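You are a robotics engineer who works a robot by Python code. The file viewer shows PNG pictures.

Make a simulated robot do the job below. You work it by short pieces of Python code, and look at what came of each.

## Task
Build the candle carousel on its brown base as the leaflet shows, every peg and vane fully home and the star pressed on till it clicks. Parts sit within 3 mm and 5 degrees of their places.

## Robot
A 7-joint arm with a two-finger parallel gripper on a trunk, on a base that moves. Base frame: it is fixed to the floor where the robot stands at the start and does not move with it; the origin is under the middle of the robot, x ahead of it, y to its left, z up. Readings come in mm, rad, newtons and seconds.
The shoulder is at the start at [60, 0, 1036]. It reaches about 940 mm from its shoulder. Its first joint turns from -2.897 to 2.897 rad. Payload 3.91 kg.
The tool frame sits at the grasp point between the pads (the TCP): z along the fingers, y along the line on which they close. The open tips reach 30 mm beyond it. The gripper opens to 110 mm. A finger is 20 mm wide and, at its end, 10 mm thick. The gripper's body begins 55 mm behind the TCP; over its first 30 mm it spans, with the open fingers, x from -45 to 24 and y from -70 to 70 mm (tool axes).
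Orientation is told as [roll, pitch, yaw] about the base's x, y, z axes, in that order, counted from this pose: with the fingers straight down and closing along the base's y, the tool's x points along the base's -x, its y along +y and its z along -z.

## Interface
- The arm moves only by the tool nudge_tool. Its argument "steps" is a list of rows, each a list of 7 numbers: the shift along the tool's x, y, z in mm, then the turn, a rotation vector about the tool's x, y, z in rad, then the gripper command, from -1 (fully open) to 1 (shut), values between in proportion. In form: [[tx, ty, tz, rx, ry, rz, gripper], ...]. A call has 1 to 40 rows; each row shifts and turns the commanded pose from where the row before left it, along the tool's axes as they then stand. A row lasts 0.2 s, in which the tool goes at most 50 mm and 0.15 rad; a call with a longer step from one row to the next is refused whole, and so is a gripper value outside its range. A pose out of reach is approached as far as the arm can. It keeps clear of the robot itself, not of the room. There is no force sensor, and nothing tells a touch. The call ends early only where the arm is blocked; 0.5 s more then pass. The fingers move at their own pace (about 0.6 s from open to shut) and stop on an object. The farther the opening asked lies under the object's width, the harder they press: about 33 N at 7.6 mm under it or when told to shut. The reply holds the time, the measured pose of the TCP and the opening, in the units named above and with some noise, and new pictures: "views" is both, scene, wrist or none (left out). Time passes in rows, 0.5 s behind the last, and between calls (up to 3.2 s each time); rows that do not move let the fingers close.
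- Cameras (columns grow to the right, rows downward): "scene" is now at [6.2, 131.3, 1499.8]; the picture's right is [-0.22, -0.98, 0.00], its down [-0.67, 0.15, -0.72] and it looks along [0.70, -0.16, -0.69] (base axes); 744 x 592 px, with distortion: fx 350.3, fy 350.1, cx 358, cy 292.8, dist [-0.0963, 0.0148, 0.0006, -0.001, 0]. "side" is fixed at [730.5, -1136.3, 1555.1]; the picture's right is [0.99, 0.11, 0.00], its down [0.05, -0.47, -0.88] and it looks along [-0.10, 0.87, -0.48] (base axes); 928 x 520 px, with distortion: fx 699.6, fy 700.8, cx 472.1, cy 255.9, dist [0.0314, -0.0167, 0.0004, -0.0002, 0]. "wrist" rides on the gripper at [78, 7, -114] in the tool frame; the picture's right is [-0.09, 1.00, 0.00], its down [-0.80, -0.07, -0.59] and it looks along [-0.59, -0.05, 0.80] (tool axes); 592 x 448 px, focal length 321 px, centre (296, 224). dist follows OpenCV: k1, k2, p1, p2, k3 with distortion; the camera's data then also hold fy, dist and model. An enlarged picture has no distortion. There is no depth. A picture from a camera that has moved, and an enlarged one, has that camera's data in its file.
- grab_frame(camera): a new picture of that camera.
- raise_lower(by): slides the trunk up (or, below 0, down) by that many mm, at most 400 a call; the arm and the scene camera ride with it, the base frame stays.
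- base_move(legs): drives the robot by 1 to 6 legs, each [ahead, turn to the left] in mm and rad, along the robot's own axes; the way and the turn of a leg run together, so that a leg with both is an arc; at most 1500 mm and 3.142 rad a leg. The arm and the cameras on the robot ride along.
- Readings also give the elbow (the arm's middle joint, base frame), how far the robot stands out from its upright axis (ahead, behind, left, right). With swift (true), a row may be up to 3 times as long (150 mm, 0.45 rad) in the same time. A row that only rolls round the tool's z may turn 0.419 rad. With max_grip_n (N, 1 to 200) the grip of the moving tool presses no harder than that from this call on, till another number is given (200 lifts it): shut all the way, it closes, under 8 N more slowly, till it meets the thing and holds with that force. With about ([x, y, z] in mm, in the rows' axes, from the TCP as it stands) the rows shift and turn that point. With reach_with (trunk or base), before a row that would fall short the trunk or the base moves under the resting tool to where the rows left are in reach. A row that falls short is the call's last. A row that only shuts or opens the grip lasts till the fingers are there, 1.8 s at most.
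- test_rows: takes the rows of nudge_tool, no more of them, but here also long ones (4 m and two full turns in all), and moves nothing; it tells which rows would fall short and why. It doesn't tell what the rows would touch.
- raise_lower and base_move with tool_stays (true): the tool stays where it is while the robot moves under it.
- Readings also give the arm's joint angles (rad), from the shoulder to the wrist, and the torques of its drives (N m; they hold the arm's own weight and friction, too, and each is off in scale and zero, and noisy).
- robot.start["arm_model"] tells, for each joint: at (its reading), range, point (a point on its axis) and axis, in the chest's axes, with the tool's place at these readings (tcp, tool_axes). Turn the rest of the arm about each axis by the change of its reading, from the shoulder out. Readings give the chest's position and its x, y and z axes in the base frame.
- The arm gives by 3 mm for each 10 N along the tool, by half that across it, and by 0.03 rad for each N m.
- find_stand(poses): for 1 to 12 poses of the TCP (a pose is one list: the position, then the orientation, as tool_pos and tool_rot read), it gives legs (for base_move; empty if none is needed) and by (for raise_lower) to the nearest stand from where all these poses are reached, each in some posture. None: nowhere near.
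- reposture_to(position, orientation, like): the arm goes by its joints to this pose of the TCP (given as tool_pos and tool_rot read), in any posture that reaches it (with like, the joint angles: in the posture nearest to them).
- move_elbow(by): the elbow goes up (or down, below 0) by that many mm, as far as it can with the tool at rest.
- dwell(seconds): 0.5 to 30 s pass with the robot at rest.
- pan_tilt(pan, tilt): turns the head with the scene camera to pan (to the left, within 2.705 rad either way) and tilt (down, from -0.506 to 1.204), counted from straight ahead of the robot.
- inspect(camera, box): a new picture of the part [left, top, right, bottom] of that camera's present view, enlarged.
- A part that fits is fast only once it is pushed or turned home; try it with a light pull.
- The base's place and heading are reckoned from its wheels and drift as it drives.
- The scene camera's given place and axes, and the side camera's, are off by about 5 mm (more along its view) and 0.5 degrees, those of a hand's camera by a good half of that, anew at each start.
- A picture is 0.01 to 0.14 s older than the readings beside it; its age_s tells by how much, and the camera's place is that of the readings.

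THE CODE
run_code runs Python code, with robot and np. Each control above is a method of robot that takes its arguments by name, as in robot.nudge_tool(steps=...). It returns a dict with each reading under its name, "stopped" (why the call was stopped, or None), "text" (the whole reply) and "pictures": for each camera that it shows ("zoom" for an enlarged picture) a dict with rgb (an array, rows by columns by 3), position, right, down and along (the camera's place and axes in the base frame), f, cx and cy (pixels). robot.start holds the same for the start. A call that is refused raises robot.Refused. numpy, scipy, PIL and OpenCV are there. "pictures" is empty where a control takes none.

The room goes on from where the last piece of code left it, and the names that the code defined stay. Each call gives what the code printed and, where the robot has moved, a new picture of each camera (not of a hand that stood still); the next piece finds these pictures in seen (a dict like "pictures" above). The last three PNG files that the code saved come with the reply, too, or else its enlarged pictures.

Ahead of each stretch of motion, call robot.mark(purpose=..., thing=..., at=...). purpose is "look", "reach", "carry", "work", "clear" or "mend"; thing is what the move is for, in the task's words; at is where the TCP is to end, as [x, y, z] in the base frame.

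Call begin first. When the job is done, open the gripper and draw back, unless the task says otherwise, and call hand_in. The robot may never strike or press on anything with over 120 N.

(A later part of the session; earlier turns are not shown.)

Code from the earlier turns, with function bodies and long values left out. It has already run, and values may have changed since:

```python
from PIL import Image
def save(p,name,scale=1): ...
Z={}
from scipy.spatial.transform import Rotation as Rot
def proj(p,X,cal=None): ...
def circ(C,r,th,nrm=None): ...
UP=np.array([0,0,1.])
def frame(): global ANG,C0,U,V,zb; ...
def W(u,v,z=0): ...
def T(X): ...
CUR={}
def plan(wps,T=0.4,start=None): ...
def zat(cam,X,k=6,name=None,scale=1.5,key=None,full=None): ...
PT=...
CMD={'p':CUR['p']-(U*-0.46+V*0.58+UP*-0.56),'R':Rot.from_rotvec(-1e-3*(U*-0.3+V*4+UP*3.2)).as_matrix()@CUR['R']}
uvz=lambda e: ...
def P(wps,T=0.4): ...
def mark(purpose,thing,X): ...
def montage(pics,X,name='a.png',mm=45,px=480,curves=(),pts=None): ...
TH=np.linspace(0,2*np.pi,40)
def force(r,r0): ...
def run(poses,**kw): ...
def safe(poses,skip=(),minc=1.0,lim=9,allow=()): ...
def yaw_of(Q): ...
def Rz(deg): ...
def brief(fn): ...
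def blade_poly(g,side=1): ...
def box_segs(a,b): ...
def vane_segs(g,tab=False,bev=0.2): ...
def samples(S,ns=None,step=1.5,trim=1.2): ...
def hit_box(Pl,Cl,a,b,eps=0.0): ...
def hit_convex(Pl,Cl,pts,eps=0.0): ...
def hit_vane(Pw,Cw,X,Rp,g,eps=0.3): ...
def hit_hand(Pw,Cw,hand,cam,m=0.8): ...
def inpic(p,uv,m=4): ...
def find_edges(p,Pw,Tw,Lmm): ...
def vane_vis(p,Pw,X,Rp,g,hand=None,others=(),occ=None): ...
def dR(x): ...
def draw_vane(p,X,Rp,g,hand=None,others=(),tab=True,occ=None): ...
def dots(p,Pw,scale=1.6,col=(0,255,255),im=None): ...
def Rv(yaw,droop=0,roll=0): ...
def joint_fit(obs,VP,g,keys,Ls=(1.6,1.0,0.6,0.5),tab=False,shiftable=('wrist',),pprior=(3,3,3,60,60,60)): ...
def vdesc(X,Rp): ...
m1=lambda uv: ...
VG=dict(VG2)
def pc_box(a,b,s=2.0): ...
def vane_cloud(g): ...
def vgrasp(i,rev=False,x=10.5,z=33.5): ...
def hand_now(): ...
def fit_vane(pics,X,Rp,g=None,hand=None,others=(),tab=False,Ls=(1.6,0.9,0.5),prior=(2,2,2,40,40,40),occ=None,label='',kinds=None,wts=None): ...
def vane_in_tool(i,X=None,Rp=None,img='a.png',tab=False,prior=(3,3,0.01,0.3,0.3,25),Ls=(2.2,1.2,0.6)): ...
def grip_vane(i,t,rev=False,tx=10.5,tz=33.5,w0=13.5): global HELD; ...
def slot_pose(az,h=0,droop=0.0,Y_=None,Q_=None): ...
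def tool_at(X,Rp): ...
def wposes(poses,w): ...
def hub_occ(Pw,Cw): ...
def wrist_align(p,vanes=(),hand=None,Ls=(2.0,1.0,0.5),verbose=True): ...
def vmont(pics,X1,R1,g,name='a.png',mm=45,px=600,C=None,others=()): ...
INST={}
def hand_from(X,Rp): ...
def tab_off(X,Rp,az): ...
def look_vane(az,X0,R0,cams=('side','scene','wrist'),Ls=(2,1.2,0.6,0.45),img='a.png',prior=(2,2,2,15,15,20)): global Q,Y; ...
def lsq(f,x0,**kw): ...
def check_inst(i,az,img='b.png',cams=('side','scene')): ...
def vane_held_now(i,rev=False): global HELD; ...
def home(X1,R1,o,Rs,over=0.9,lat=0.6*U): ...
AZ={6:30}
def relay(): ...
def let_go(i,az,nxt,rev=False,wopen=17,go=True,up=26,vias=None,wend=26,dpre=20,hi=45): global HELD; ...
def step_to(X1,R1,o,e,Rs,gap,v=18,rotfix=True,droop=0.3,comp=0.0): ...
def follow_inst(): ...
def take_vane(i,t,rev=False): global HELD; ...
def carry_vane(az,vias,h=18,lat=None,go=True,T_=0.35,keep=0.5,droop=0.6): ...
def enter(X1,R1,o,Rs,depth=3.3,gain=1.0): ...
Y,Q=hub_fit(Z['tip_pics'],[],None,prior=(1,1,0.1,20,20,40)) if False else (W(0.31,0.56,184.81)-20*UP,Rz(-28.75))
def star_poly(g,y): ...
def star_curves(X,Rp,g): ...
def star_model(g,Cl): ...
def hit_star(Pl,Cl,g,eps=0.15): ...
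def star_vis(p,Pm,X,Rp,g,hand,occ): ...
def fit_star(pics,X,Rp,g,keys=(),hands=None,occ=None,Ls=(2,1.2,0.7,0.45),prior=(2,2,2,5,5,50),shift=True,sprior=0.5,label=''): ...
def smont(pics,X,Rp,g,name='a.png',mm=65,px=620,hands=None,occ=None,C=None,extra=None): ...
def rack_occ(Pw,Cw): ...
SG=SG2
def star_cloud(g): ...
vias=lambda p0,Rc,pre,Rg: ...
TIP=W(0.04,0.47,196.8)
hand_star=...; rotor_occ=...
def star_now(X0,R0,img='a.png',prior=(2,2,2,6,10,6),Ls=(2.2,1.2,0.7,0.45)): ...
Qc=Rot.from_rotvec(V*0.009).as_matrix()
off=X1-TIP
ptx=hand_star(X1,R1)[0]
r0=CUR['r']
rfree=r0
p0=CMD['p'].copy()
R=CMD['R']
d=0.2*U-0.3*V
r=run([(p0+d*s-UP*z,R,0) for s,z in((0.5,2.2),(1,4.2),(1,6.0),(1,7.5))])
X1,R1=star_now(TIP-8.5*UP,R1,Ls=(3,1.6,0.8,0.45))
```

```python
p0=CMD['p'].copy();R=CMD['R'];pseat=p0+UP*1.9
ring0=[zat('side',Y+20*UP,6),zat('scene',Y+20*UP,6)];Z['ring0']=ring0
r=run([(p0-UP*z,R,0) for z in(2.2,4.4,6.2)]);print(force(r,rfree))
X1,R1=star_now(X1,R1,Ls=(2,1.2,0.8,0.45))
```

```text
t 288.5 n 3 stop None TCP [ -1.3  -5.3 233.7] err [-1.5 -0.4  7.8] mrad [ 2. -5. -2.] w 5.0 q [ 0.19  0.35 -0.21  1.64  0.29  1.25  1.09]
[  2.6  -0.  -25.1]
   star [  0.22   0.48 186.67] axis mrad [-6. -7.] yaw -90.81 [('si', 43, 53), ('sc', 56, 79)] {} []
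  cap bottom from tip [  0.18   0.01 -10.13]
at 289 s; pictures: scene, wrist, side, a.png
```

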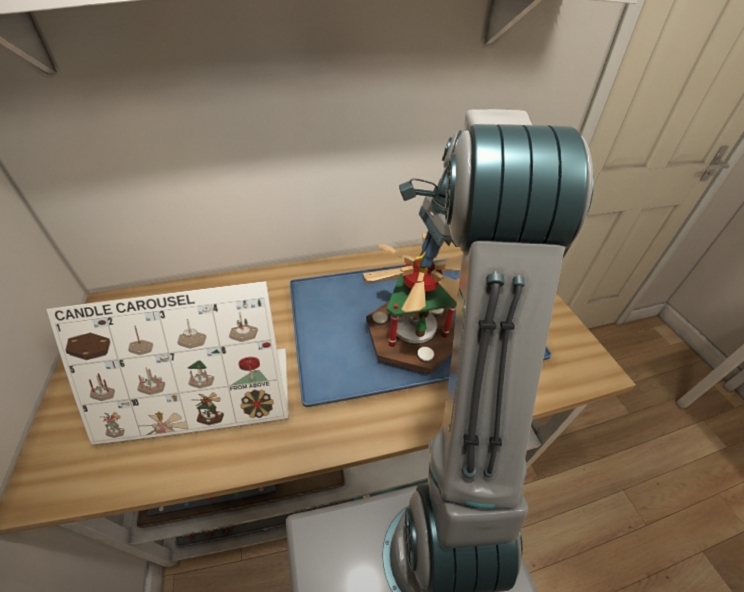

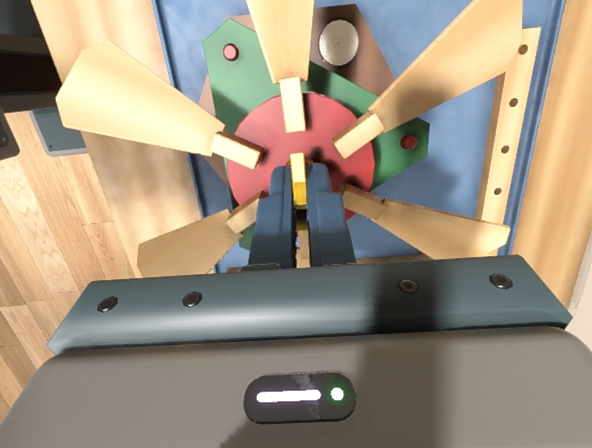

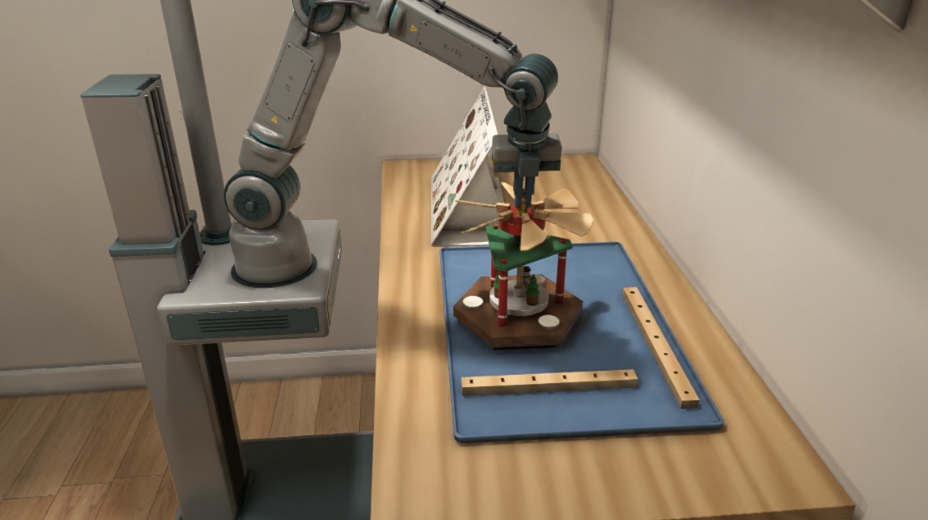

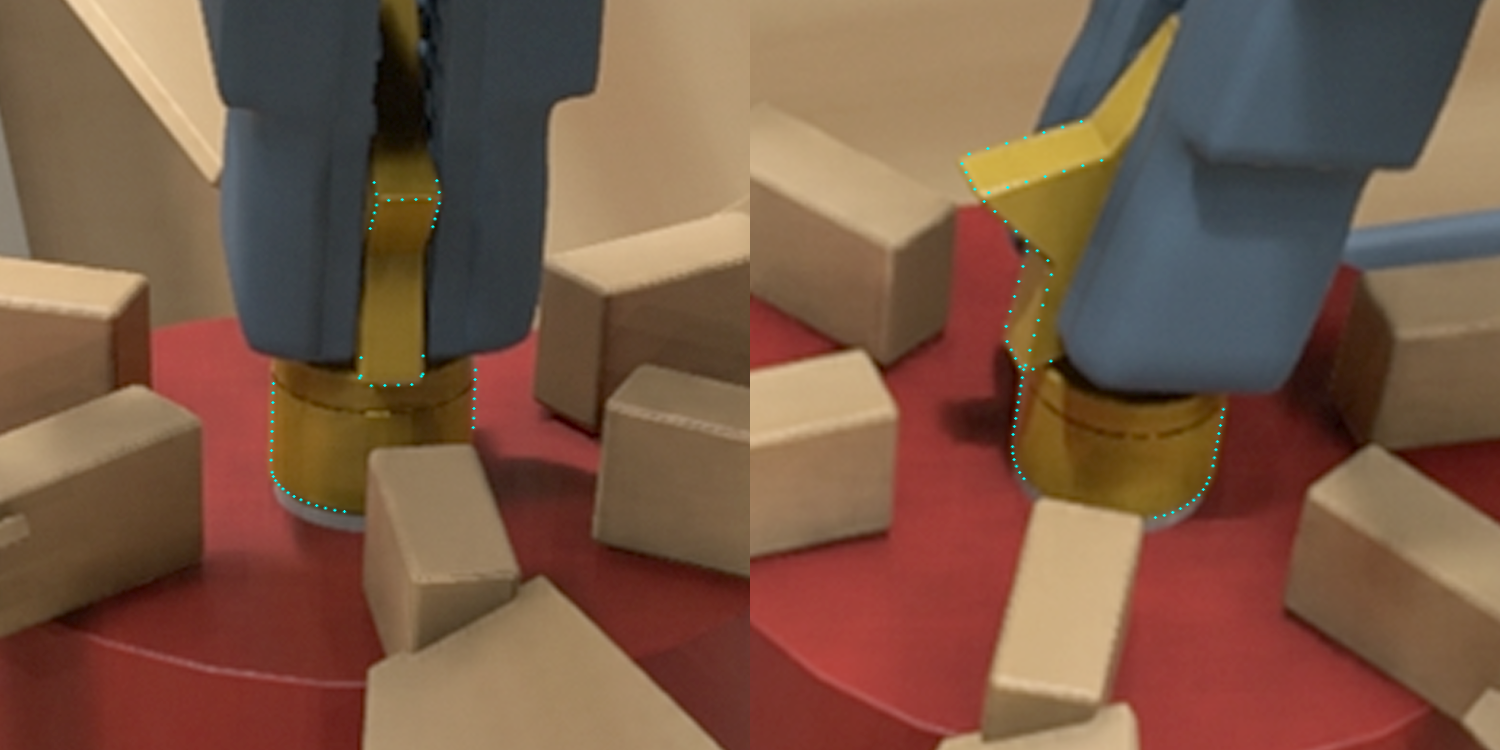

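```python
ref=[zat('side',Y+20*UP,6),zat('side',W(0,0,30),6)]
p0=CMD['p'].copy();R=CMD['R'];dz=(pseat-p0)[2]+3.0
r=run([(p0+UP*dz*s,R,0) for s in(0.35,0.7,0.88,1.0)]);print(force(r,rfree))
X2,R2=star_now(X1+2*UP,R1,Ls=(3,1.6,0.8,0.45))
now=[zat('side',Y+20*UP,6),zat('side',W(0,0,30),6)]
montage([ref[0],now[0]],Y+10*UP,'b.png',mm=110,px=750,curves=[circ(Y,41.7,TH)])
montage([ref[1],now[1]],W(0,0,25),'c.png',mm=130,px=750,curves=[circ(W(0,0,8),50,TH)])
```

```text
t 289.6 n 4 stop None TCP [ -1.1  -3.9 234.4] err [-1.3  1.  -2.6] mrad [ 1. -3. -3.] w 5.0 q [ 0.19  0.35 -0.21  1.64  0.28  1.25  1.1 ]
[ 0.5 -0.3  2.7]
   star [  0.38   0.78 187.75] axis mrad [-3. -1.] yaw -90.62 [('si', 41, 54), ('sc', 57, 79)] {} []
  cap bottom from tip [ 0.34  0.31 -9.05]
at 290 s; pictures: scene, wrist, side, a.png, b.png, c.png
```

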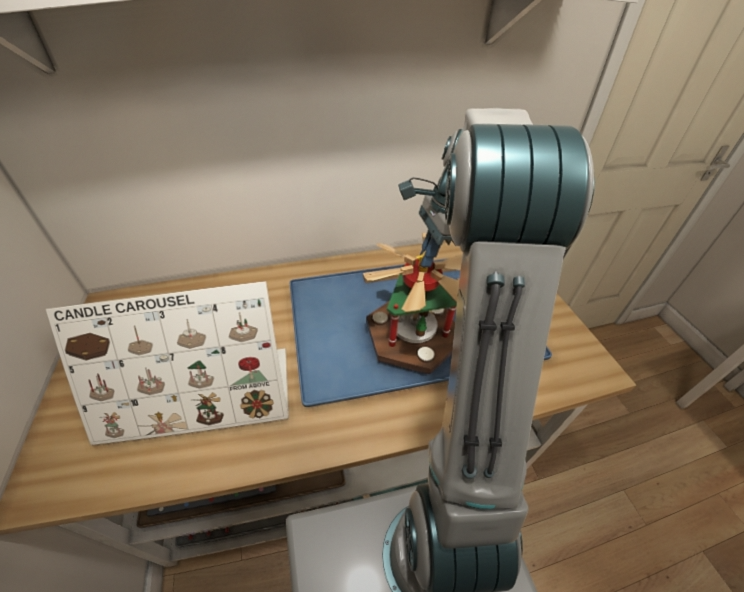

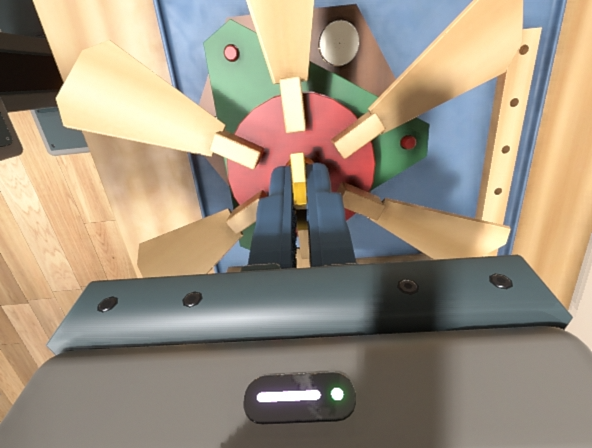

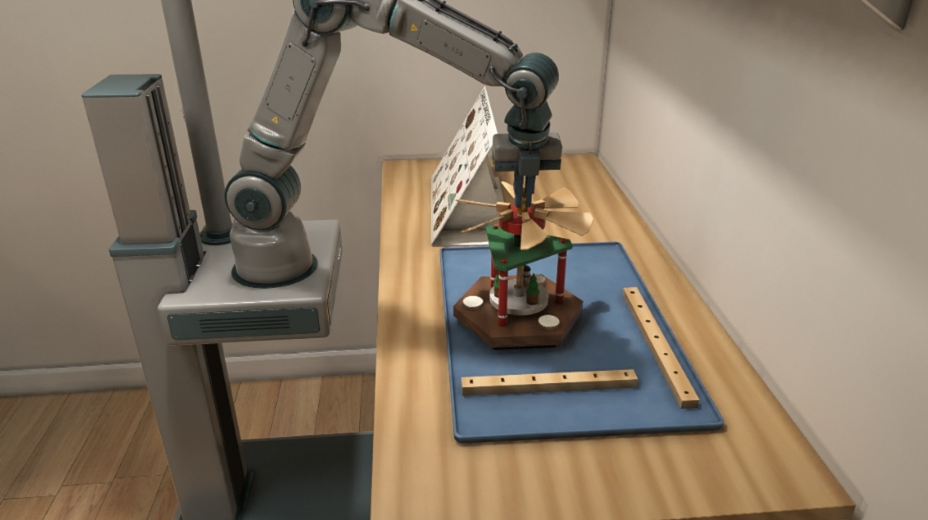

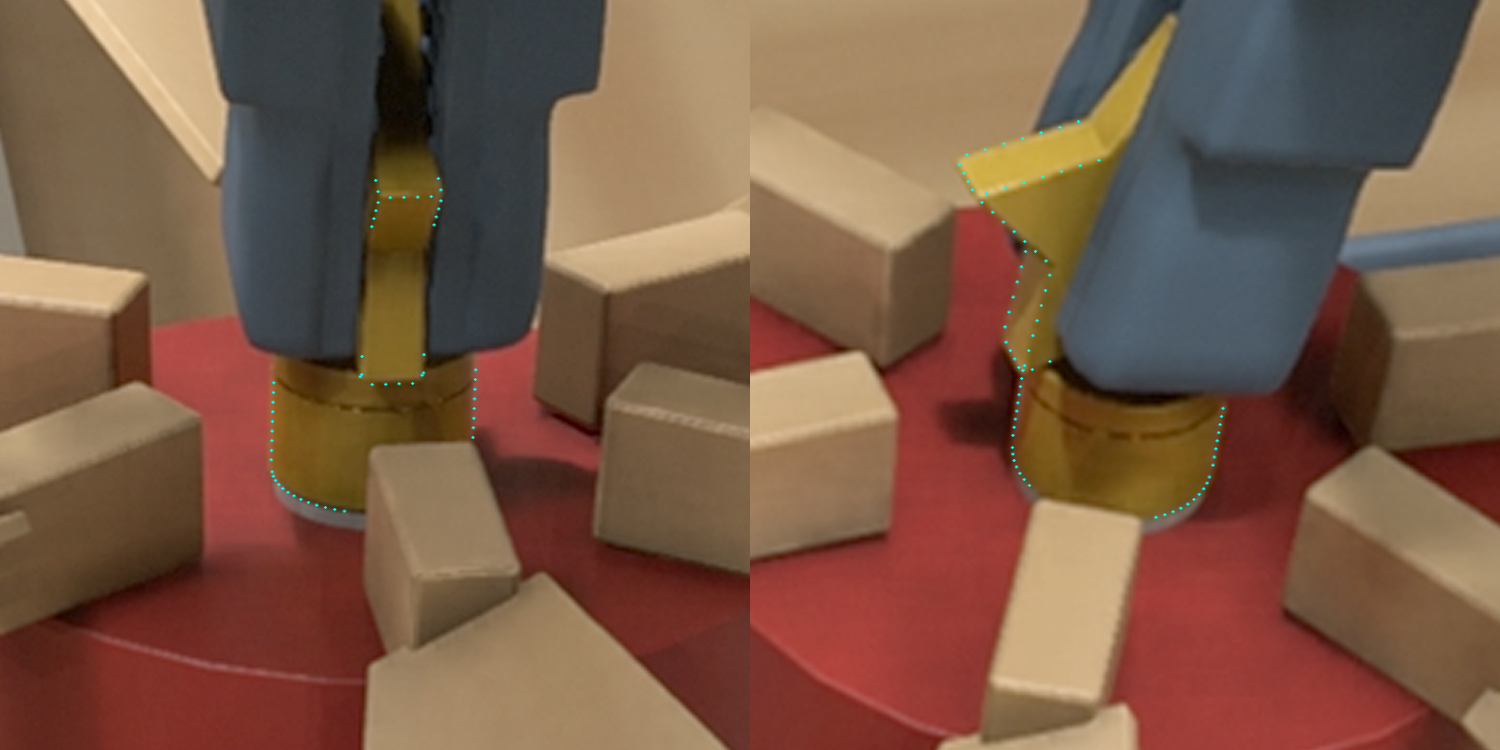

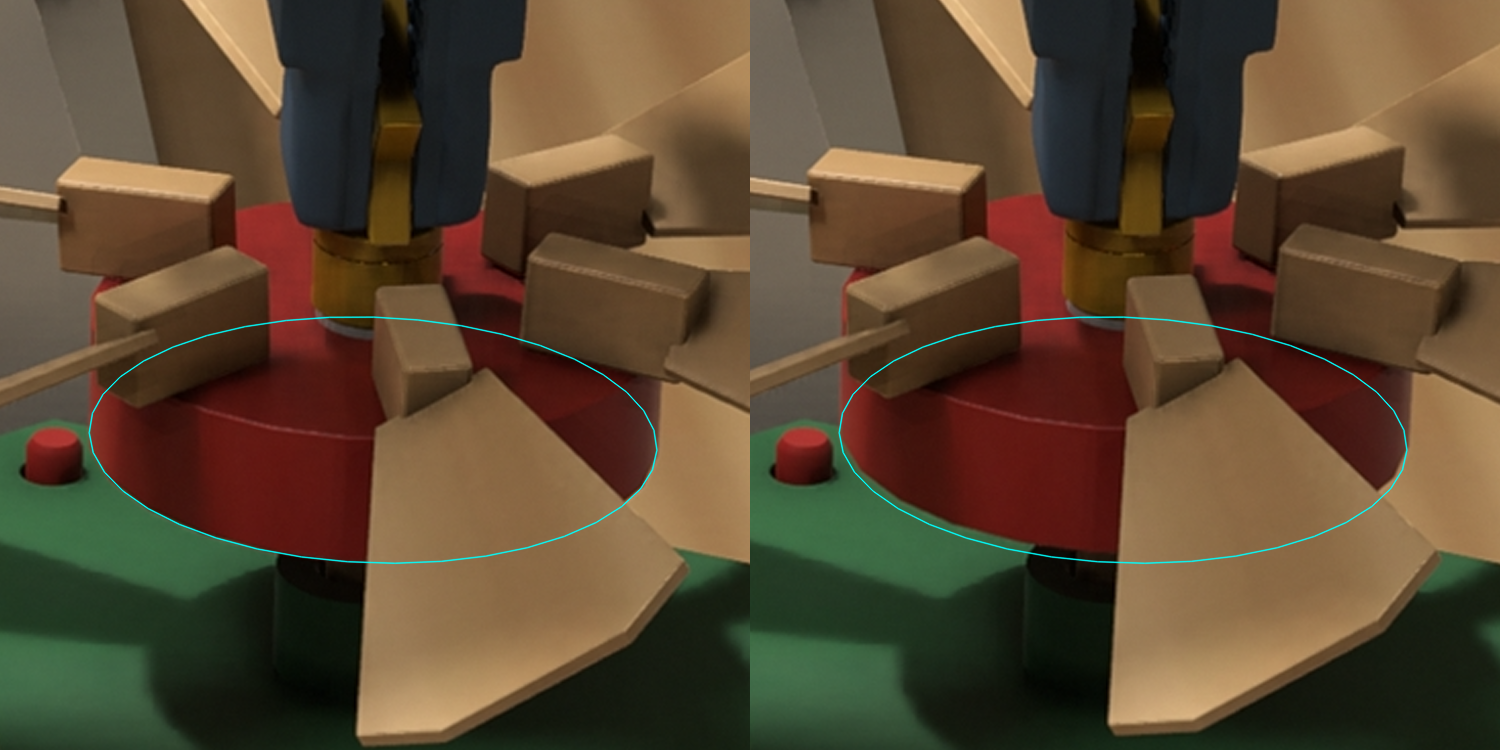

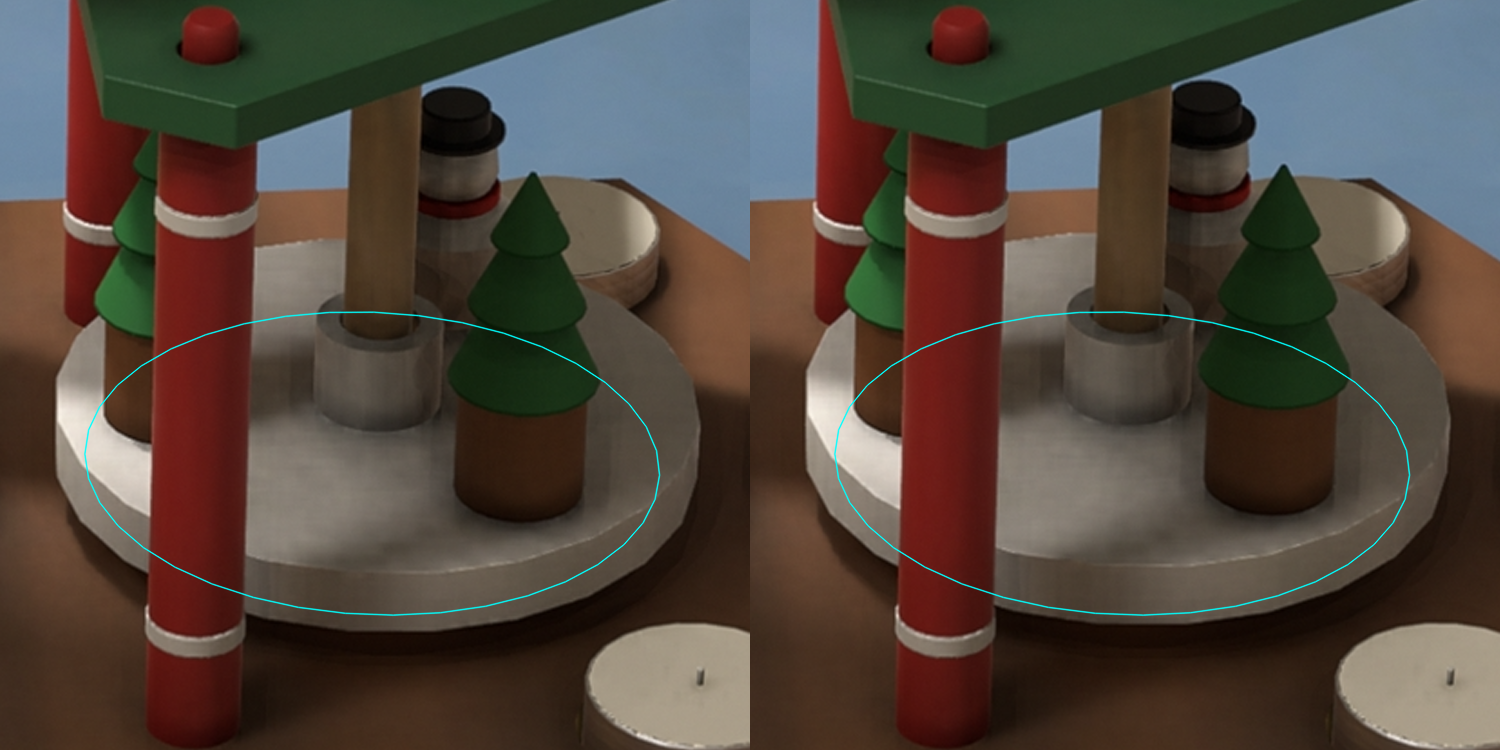

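```python
R=CMD['R'].copy();p0=CMD['p'].copy();p1=pseat-1.2*UP
r=run([(p0+(p1-p0)*s,R,0) for s in(0.55,1.0)]);print(force(r,rfree))
X2,R2=star_now(X1,R1,Ls=(2,1.2,0.8,0.45))
assert abs(T(X2)[2]-186.7)<0.5
PT['star']=('star',tuple(T(X2)),yaw_of(R2));relay();HELD=None
p0=CMD['p'].copy();pend=W(-70,-120,335)
wps=[(p0+48*UP-8*V,R,18,80),(pend,R,50,180)]
poses=[(p0+0.8*UP,R,15)]+plan(wps,start=(p0+0.8*UP,R,15),T=0.35)
if safe(poses,allow=('star/tip',),minc=1.5):
    mark('clear','the star',pend);r=run(poses)
```

```text
t 290.5 n 2 stop None TCP [ -0.6  -6.1 234.6] err [-0.9 -1.2  1.7] mrad [ 2. -2. -2.] w 5.0 q [ 0.19  0.35 -0.21  1.64  0.29  1.25  1.09]
[ 1.1 -0.4 -6.1]
   star [  0.24  -0.17 186.77] axis mrad [-4. -8.] yaw -90.50 [('si', 52, 60), ('sc', 51, 75)] {} []
  cap bottom from tip [  0.2   -0.64 -10.03]
clear {'shaft/tip': (7.9, 0), 'star/tip': (0.9, 0), 'star/fing': (4.5, 0), 'vane2/tip': (5.3, 0), 'vane3/tip': (5.3, 0), 'vane4/tip': (6.8, 0), 'vane6/tip': (6.9, 0)} arm (148.3, 0, 35) sw 5 | every row is in reach
t 293.4 n 10 stop None TCP [ -71.8 -120.6  332.9] err [-1.8 -0.6 -2.1] mrad [ 6. -0. -2.] w 50.5 q [ 0.39  0.28 -0.31  1.45  0.26  1.56  0.88]
at 293 s; pictures: scene, wrist, side, a.png
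```

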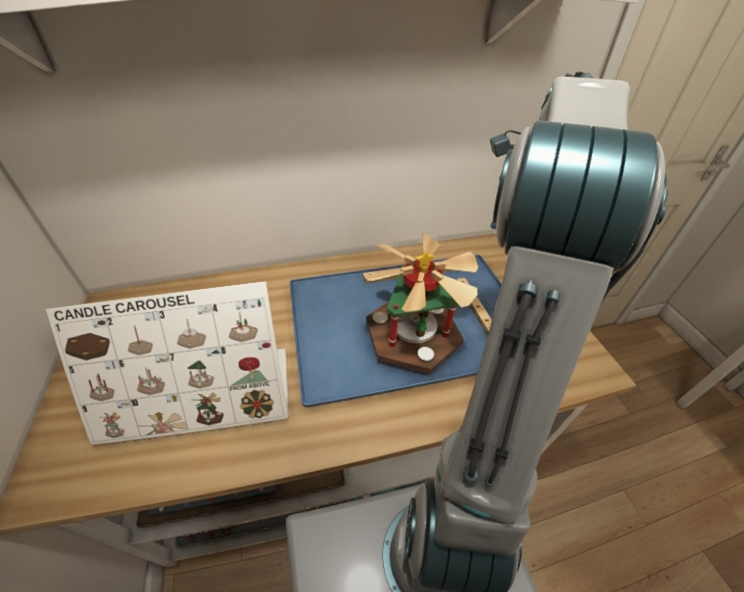

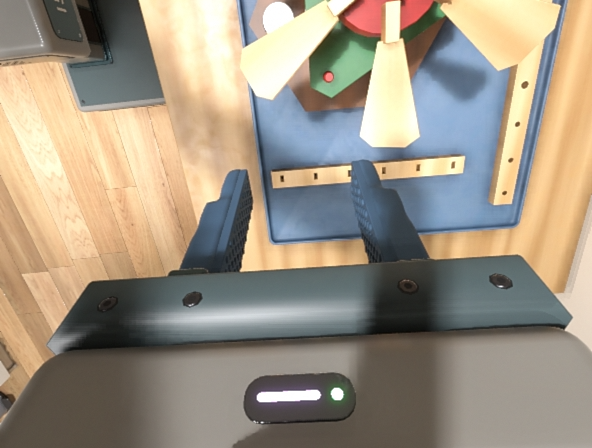

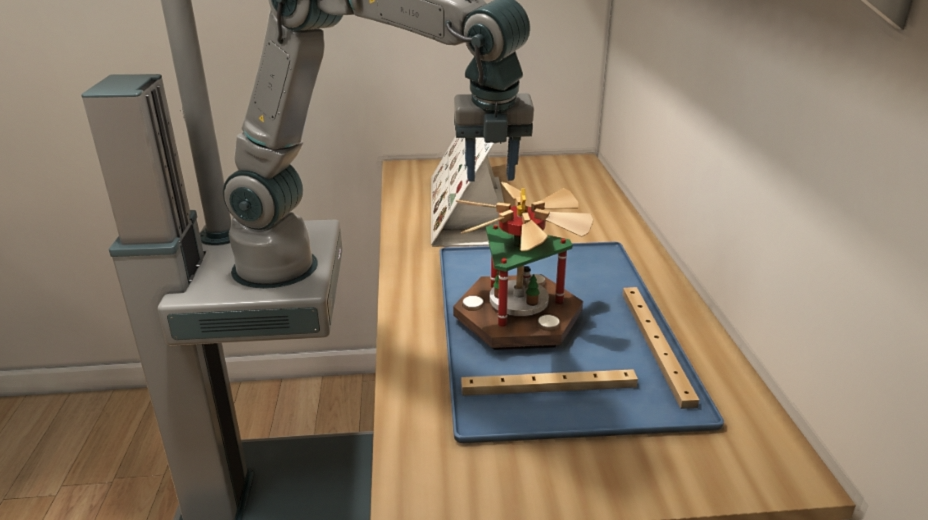

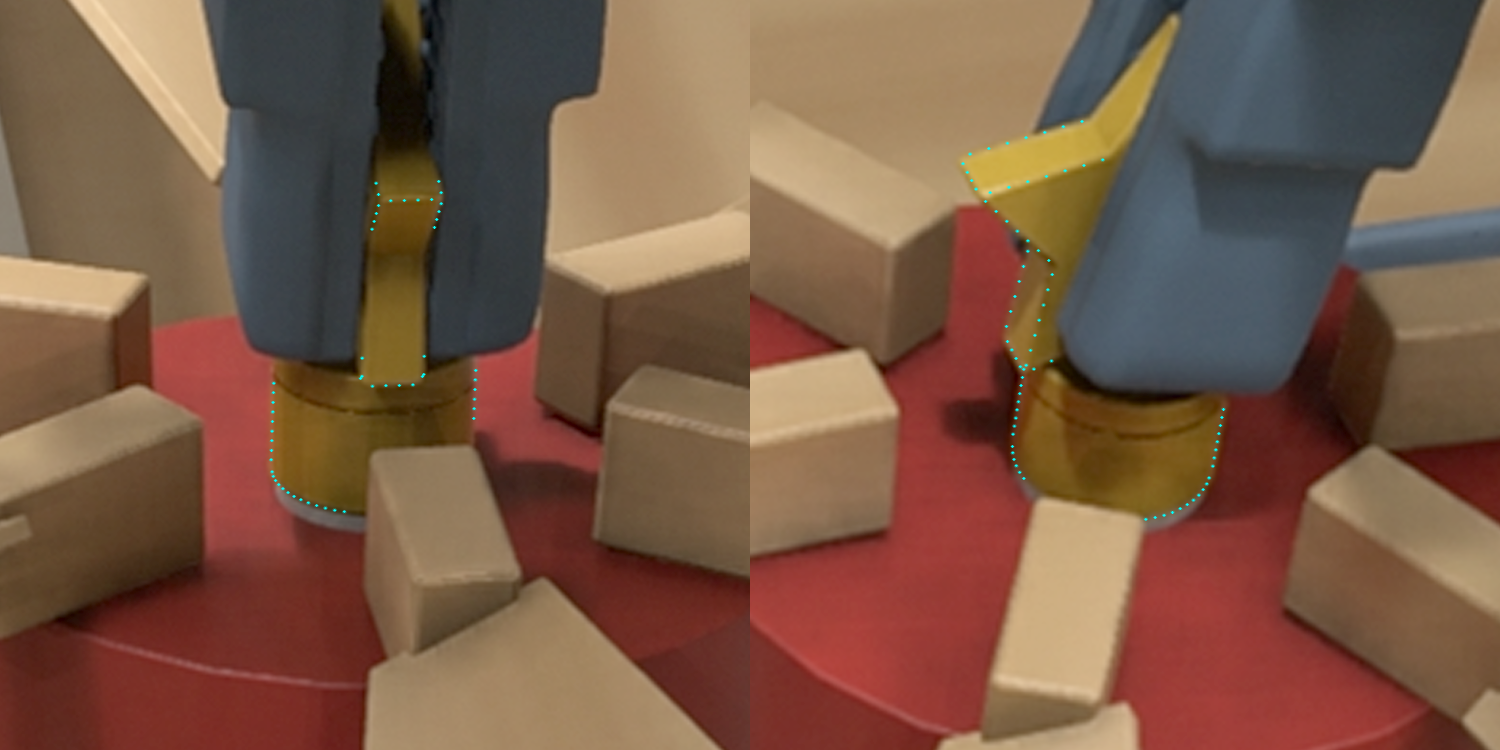

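```python
pics=[zat('side',Y+30*UP,6),zat('scene',Y+30*UP,6)]
XF,RF,_=fit_star(pics,X2,R2,SG,occ=rotor_occ,prior=(2,2,2,15,15,20),label='final')
def occ2(Pw,Cw): return hub_occ(Pw,Cw)|hit_star((Pw-XF)@RF,(Cw-XF)@RF,SG,-0.8)
Y=W(0.3,0.3,164.8);Q=Rz(-28.9);follow_inst();res_={}
for i,az in AZ.items():
    X0,R0=INST[i];pp=[zat(c,X0+45*R0[:,0],6) for c in('side','scene')]
    Xv,Rv_=fit_vane(pp,X0,R0,Ls=(2.5,1.5,0.9,0.5),occ=occ2,others=[v for k,v in INST.items() if k!=i],label='vane at %d'%az);res_[i]=(Xv,Rv_)
    print('     r %.1f  block underside at rim z %.2f'%(np.hypot(*T(Xv)[:2]),T(Xv+17.7*Rv_[:,0])[2]))
a=zat('side',W(0,0,105),2.3);b=zat('scene',W(0,0,110),3.6)
save(a,'a.png',1.7);save(b,'b.png',1.7)
montage([zat('side',W(0,0,30),5),zat('scene',W(-20,0,30),6)],W(-10,0,35),'c.png',mm=220,px=850)
```

```text
final star [  0.3    0.   186.61] axis mrad [-2.  4.] yaw -90.37 [('si', 127, 159), ('sc', 113, 163)] {} []
  vane at 30 [ 20.55  12.56 185.65] yaw 31.72 droop 3.21 roll -0.54 [('si', 178, 260), ('sc', 151, 271)]
     r 24.1  block underside at rim z 184.66
  vane at 90 [  0.73  23.83 185.77] yaw 93.66 droop 2.44 roll -2.32 [('si', 84, 165), ('sc', 167, 303)]
     r 23.8  block underside at rim z 185.02
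  vane at 150 [-20.59  11.53 185.78] yaw 151.71 droop 3.06 roll 0.03 [('si', 177, 253), ('sc', 151, 283)]
     r 23.6  block underside at rim z 184.84
  vane at -30 [ 21.17 -11.25 185.65] yaw -28.46 droop 3.25 roll -0.54 [('si', 178, 291), ('sc', 89, 129)]
     r 24.0  block underside at rim z 184.65
  vane at -150 [-19.63 -12.44 185.77] yaw -148.81 droop 2.60 roll 2.27 [('si', 216, 333), ('sc', 178, 295)]
     r 23.2  block underside at rim z 184.97
  vane at -90 [  1.27 -23.44 185.63] yaw -88.44 droop 3.27 roll 0.35 [('si', 213, 254), ('sc', 142, 279)]
     r 23.5  block underside at rim z 184.62
at 293 s; pictures: a.png, b.png, c.png
```

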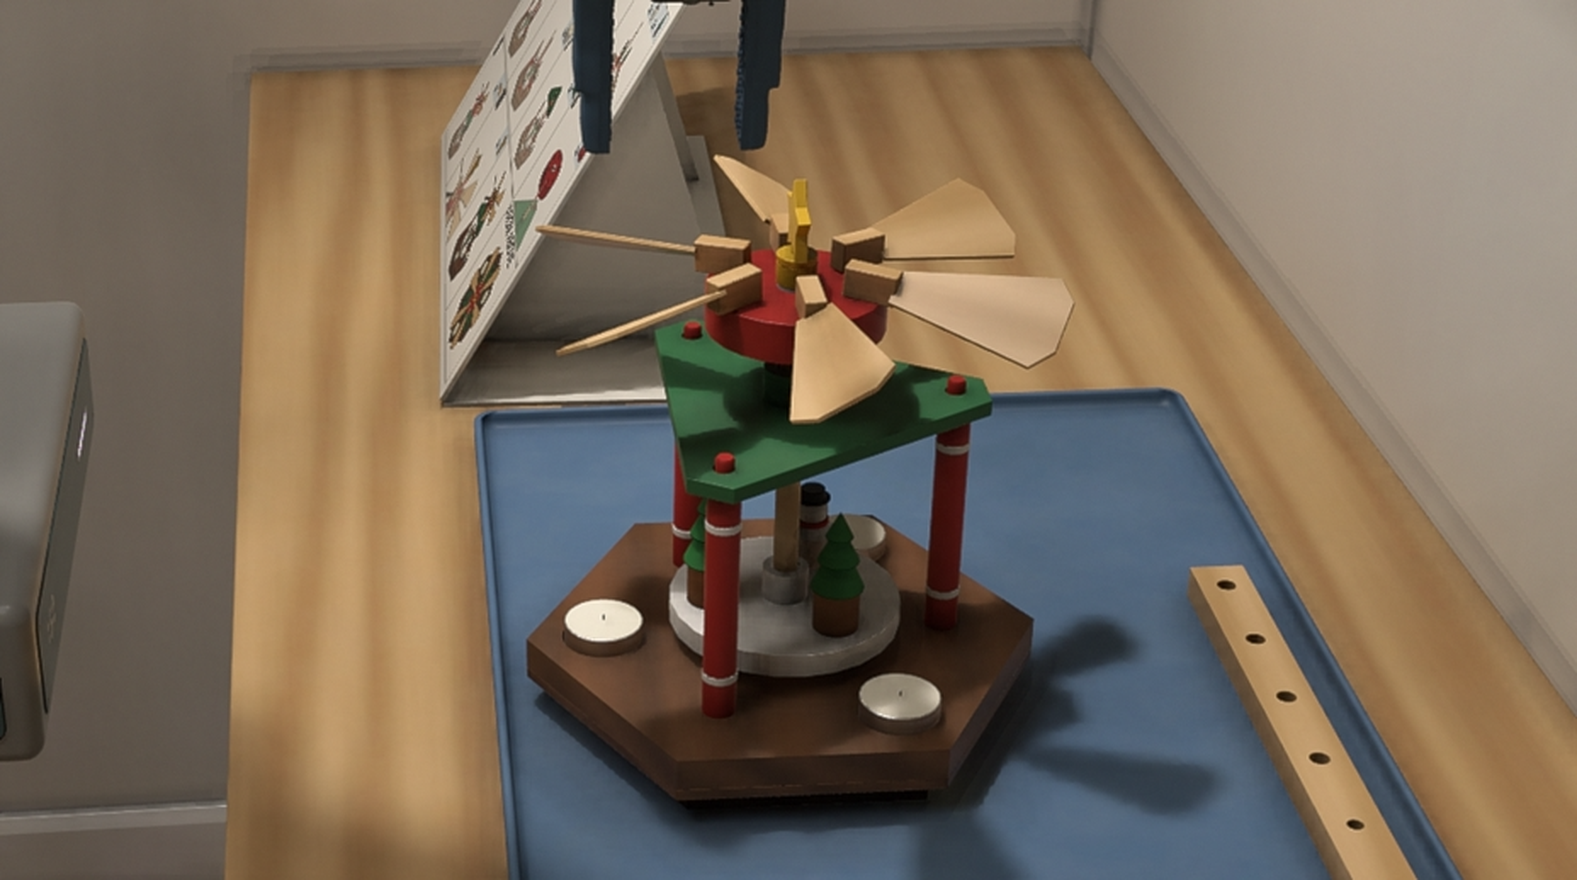

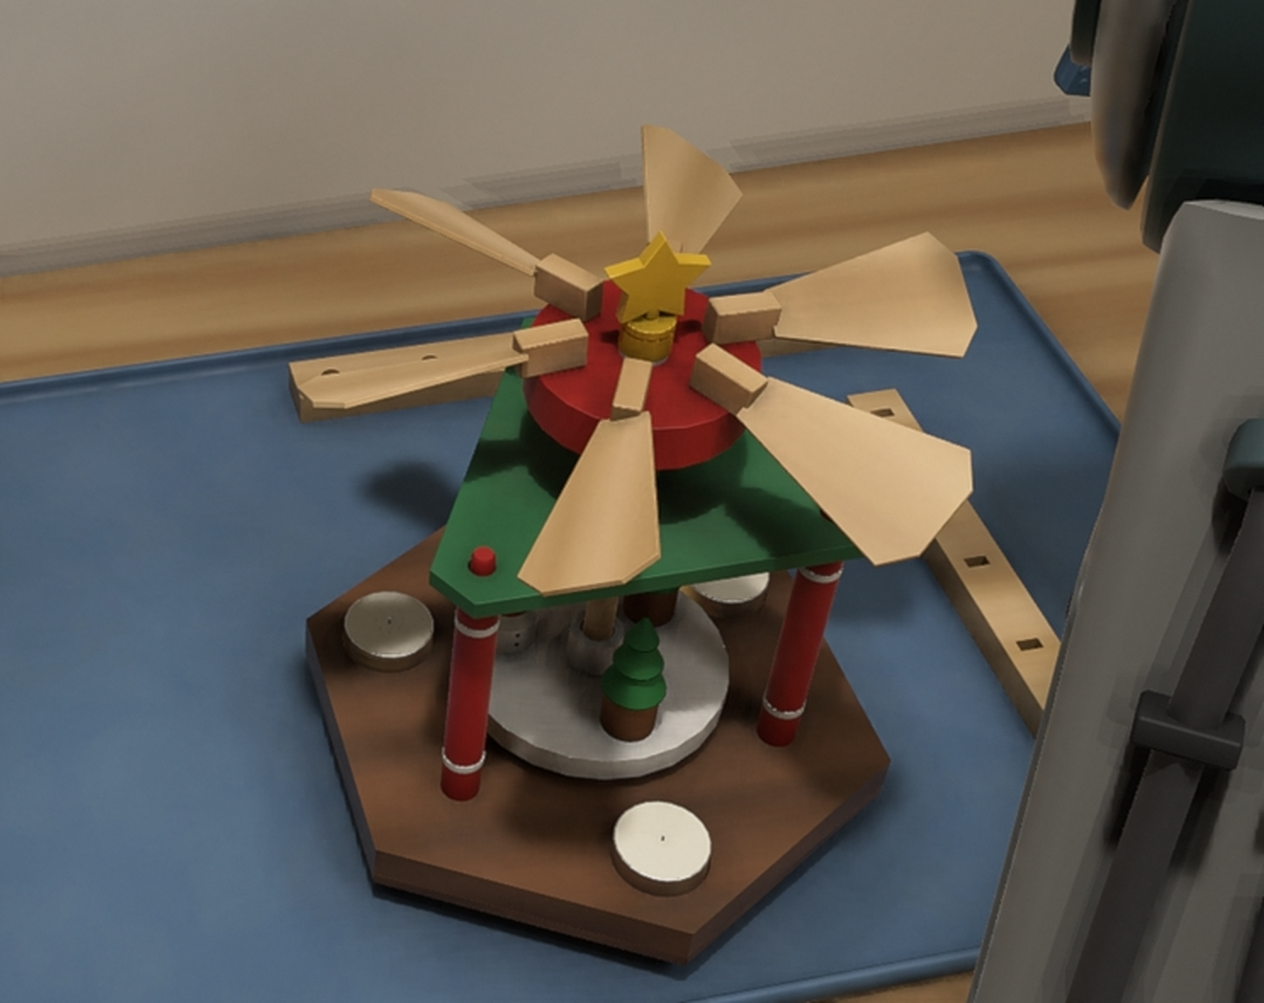

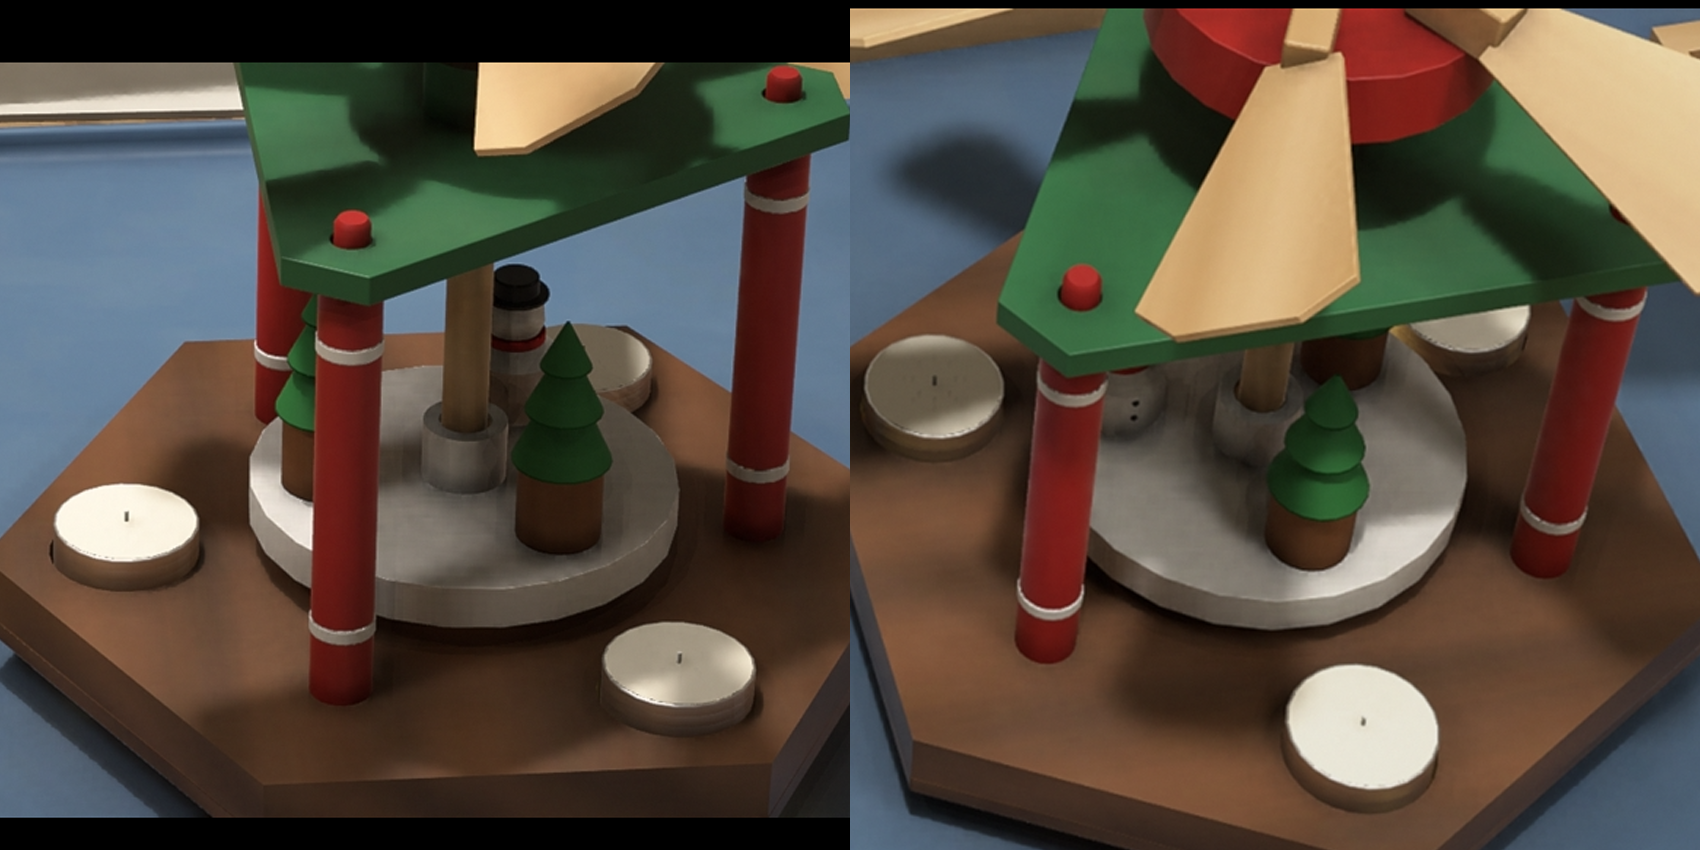

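```python
for i in(5,2):
    X0,R0=res_[i];pp=[zat(c,X0+45*R0[:,0],6) for c in('side','scene')]
    oth=[v for k,v in res_.items() if k!=i]
    for st_ in(res_[i],INST[i]):
        Xv,Rv_=fit_vane(pp,*st_,Ls=(1.5,0.9,0.6,0.4),occ=occ2,others=oth,label='vane at %d'%AZ[i])
    out=[]
    for p in pp:
        im=dots(p,draw_vane(p,*res_[i],VG,None,oth,tab=False,occ=occ2),2.0);c=proj(p,X0+48*R0[:,0])[0]*2
        x0=int(np.clip(c[0]-450,0,im.shape[1]-900));y0=int(np.clip(c[1]-350,0,im.shape[0]-700));out.append(im[y0:y0+700,x0:x0+900])
    Image.fromarray(np.hstack(out)).save('a.png' if i==5 else 'b.png')
```

```text
vane at 90 [  0.71  23.87 185.76] yaw 93.68 droop 2.38 roll -2.21 [('si', 87, 171), ('sc', 161, 305)]
  vane at 90 [ -0.34  23.69 186.2 ] yaw 91.16 droop 3.63 roll 0.59 [('si', 142, 190), ('sc', 183, 313)]
  vane at -150 [-19.63 -12.45 185.78] yaw -148.83 droop 2.61 roll 2.27 [('si', 210, 339), ('sc', 169, 292)]
  vane at -150 [-19.63 -12.45 185.78] yaw -148.83 droop 2.61 roll 2.27 [('si', 211, 339), ('sc', 169, 292)]
at 293 s; pictures: a.png, b.png
```

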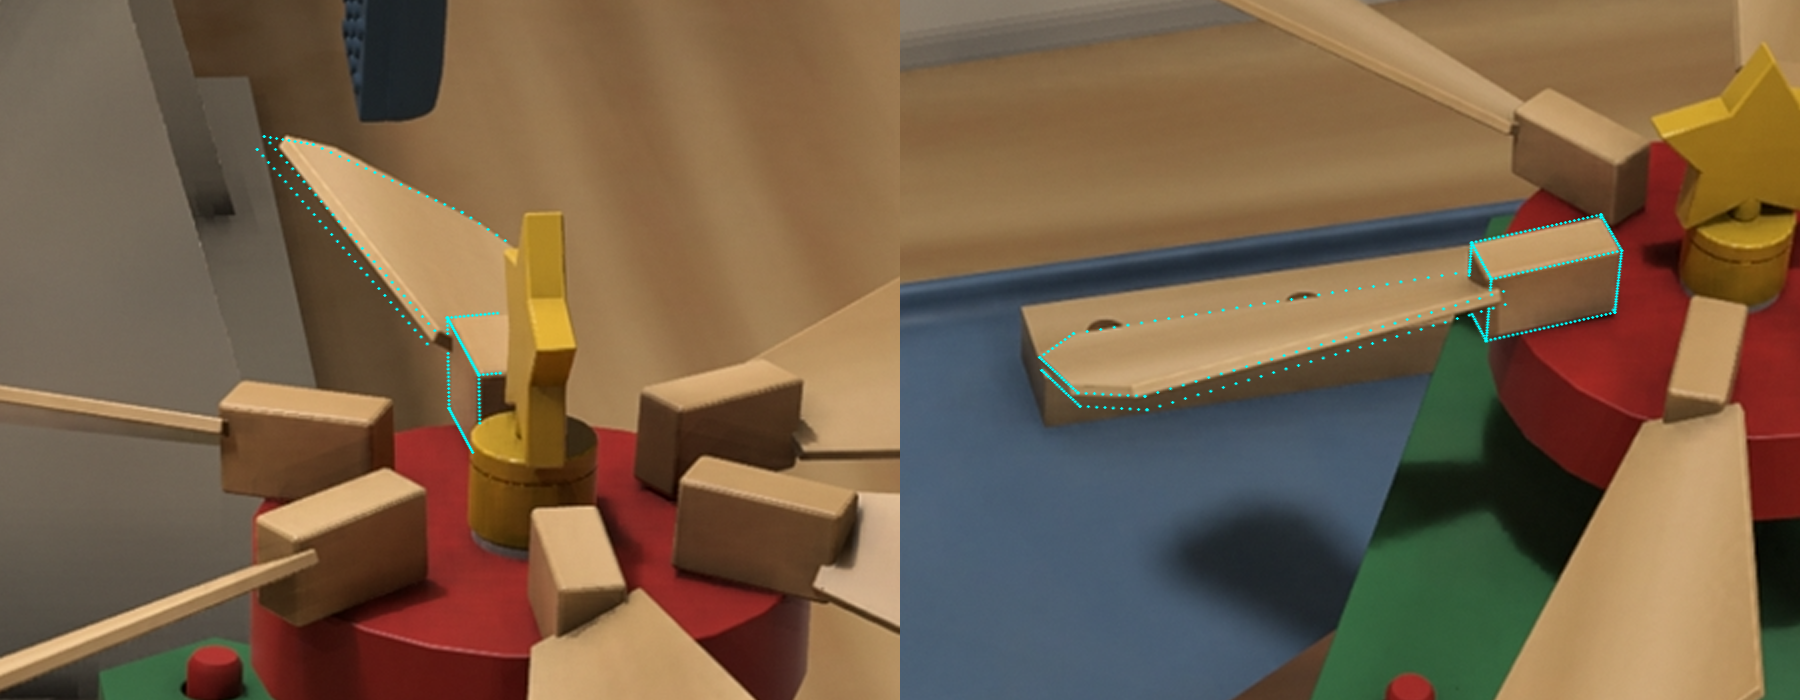

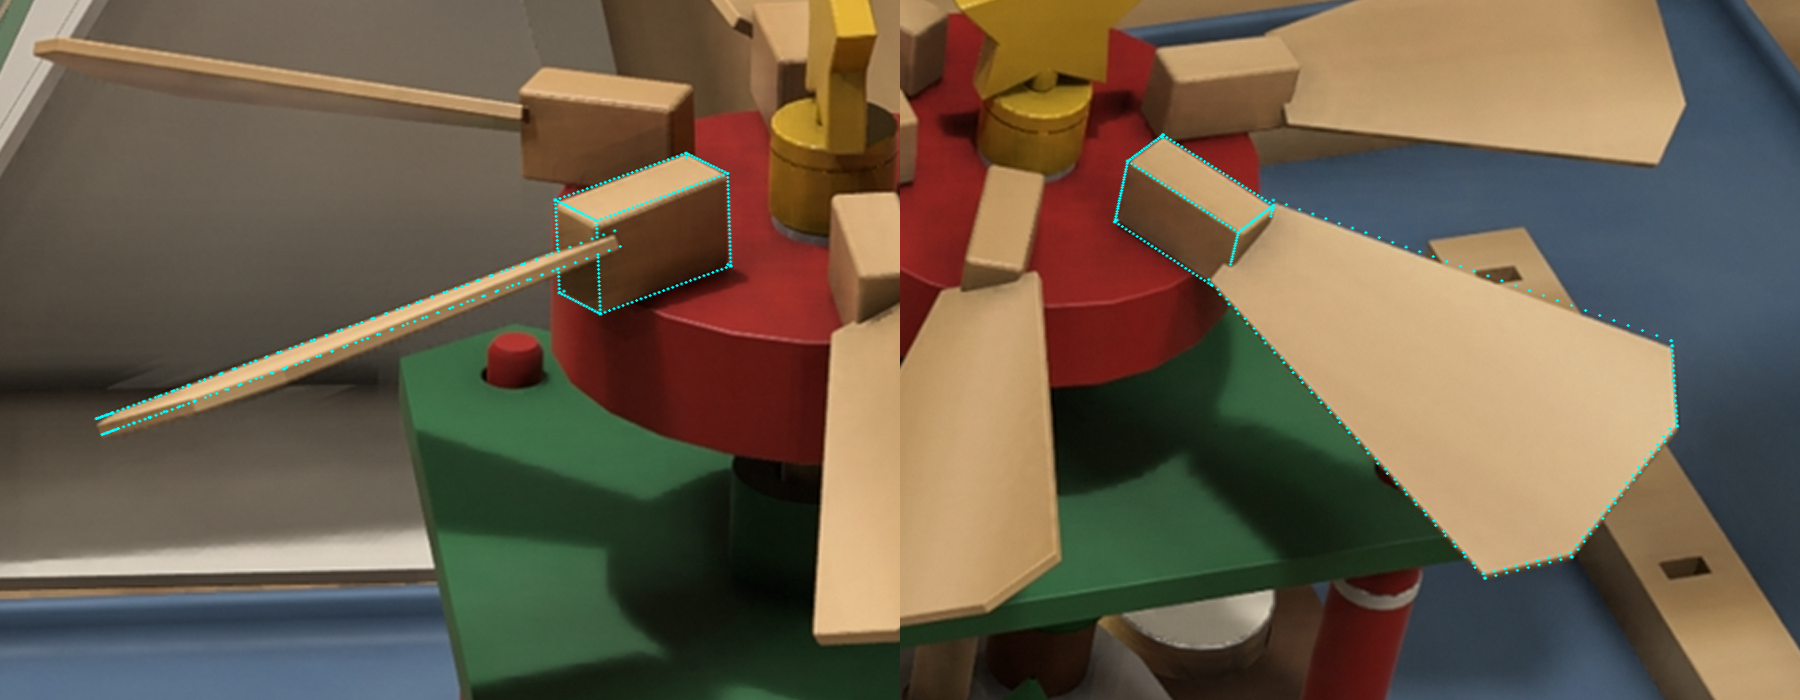

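Request:
hand_in()

```text
Handed in.
```

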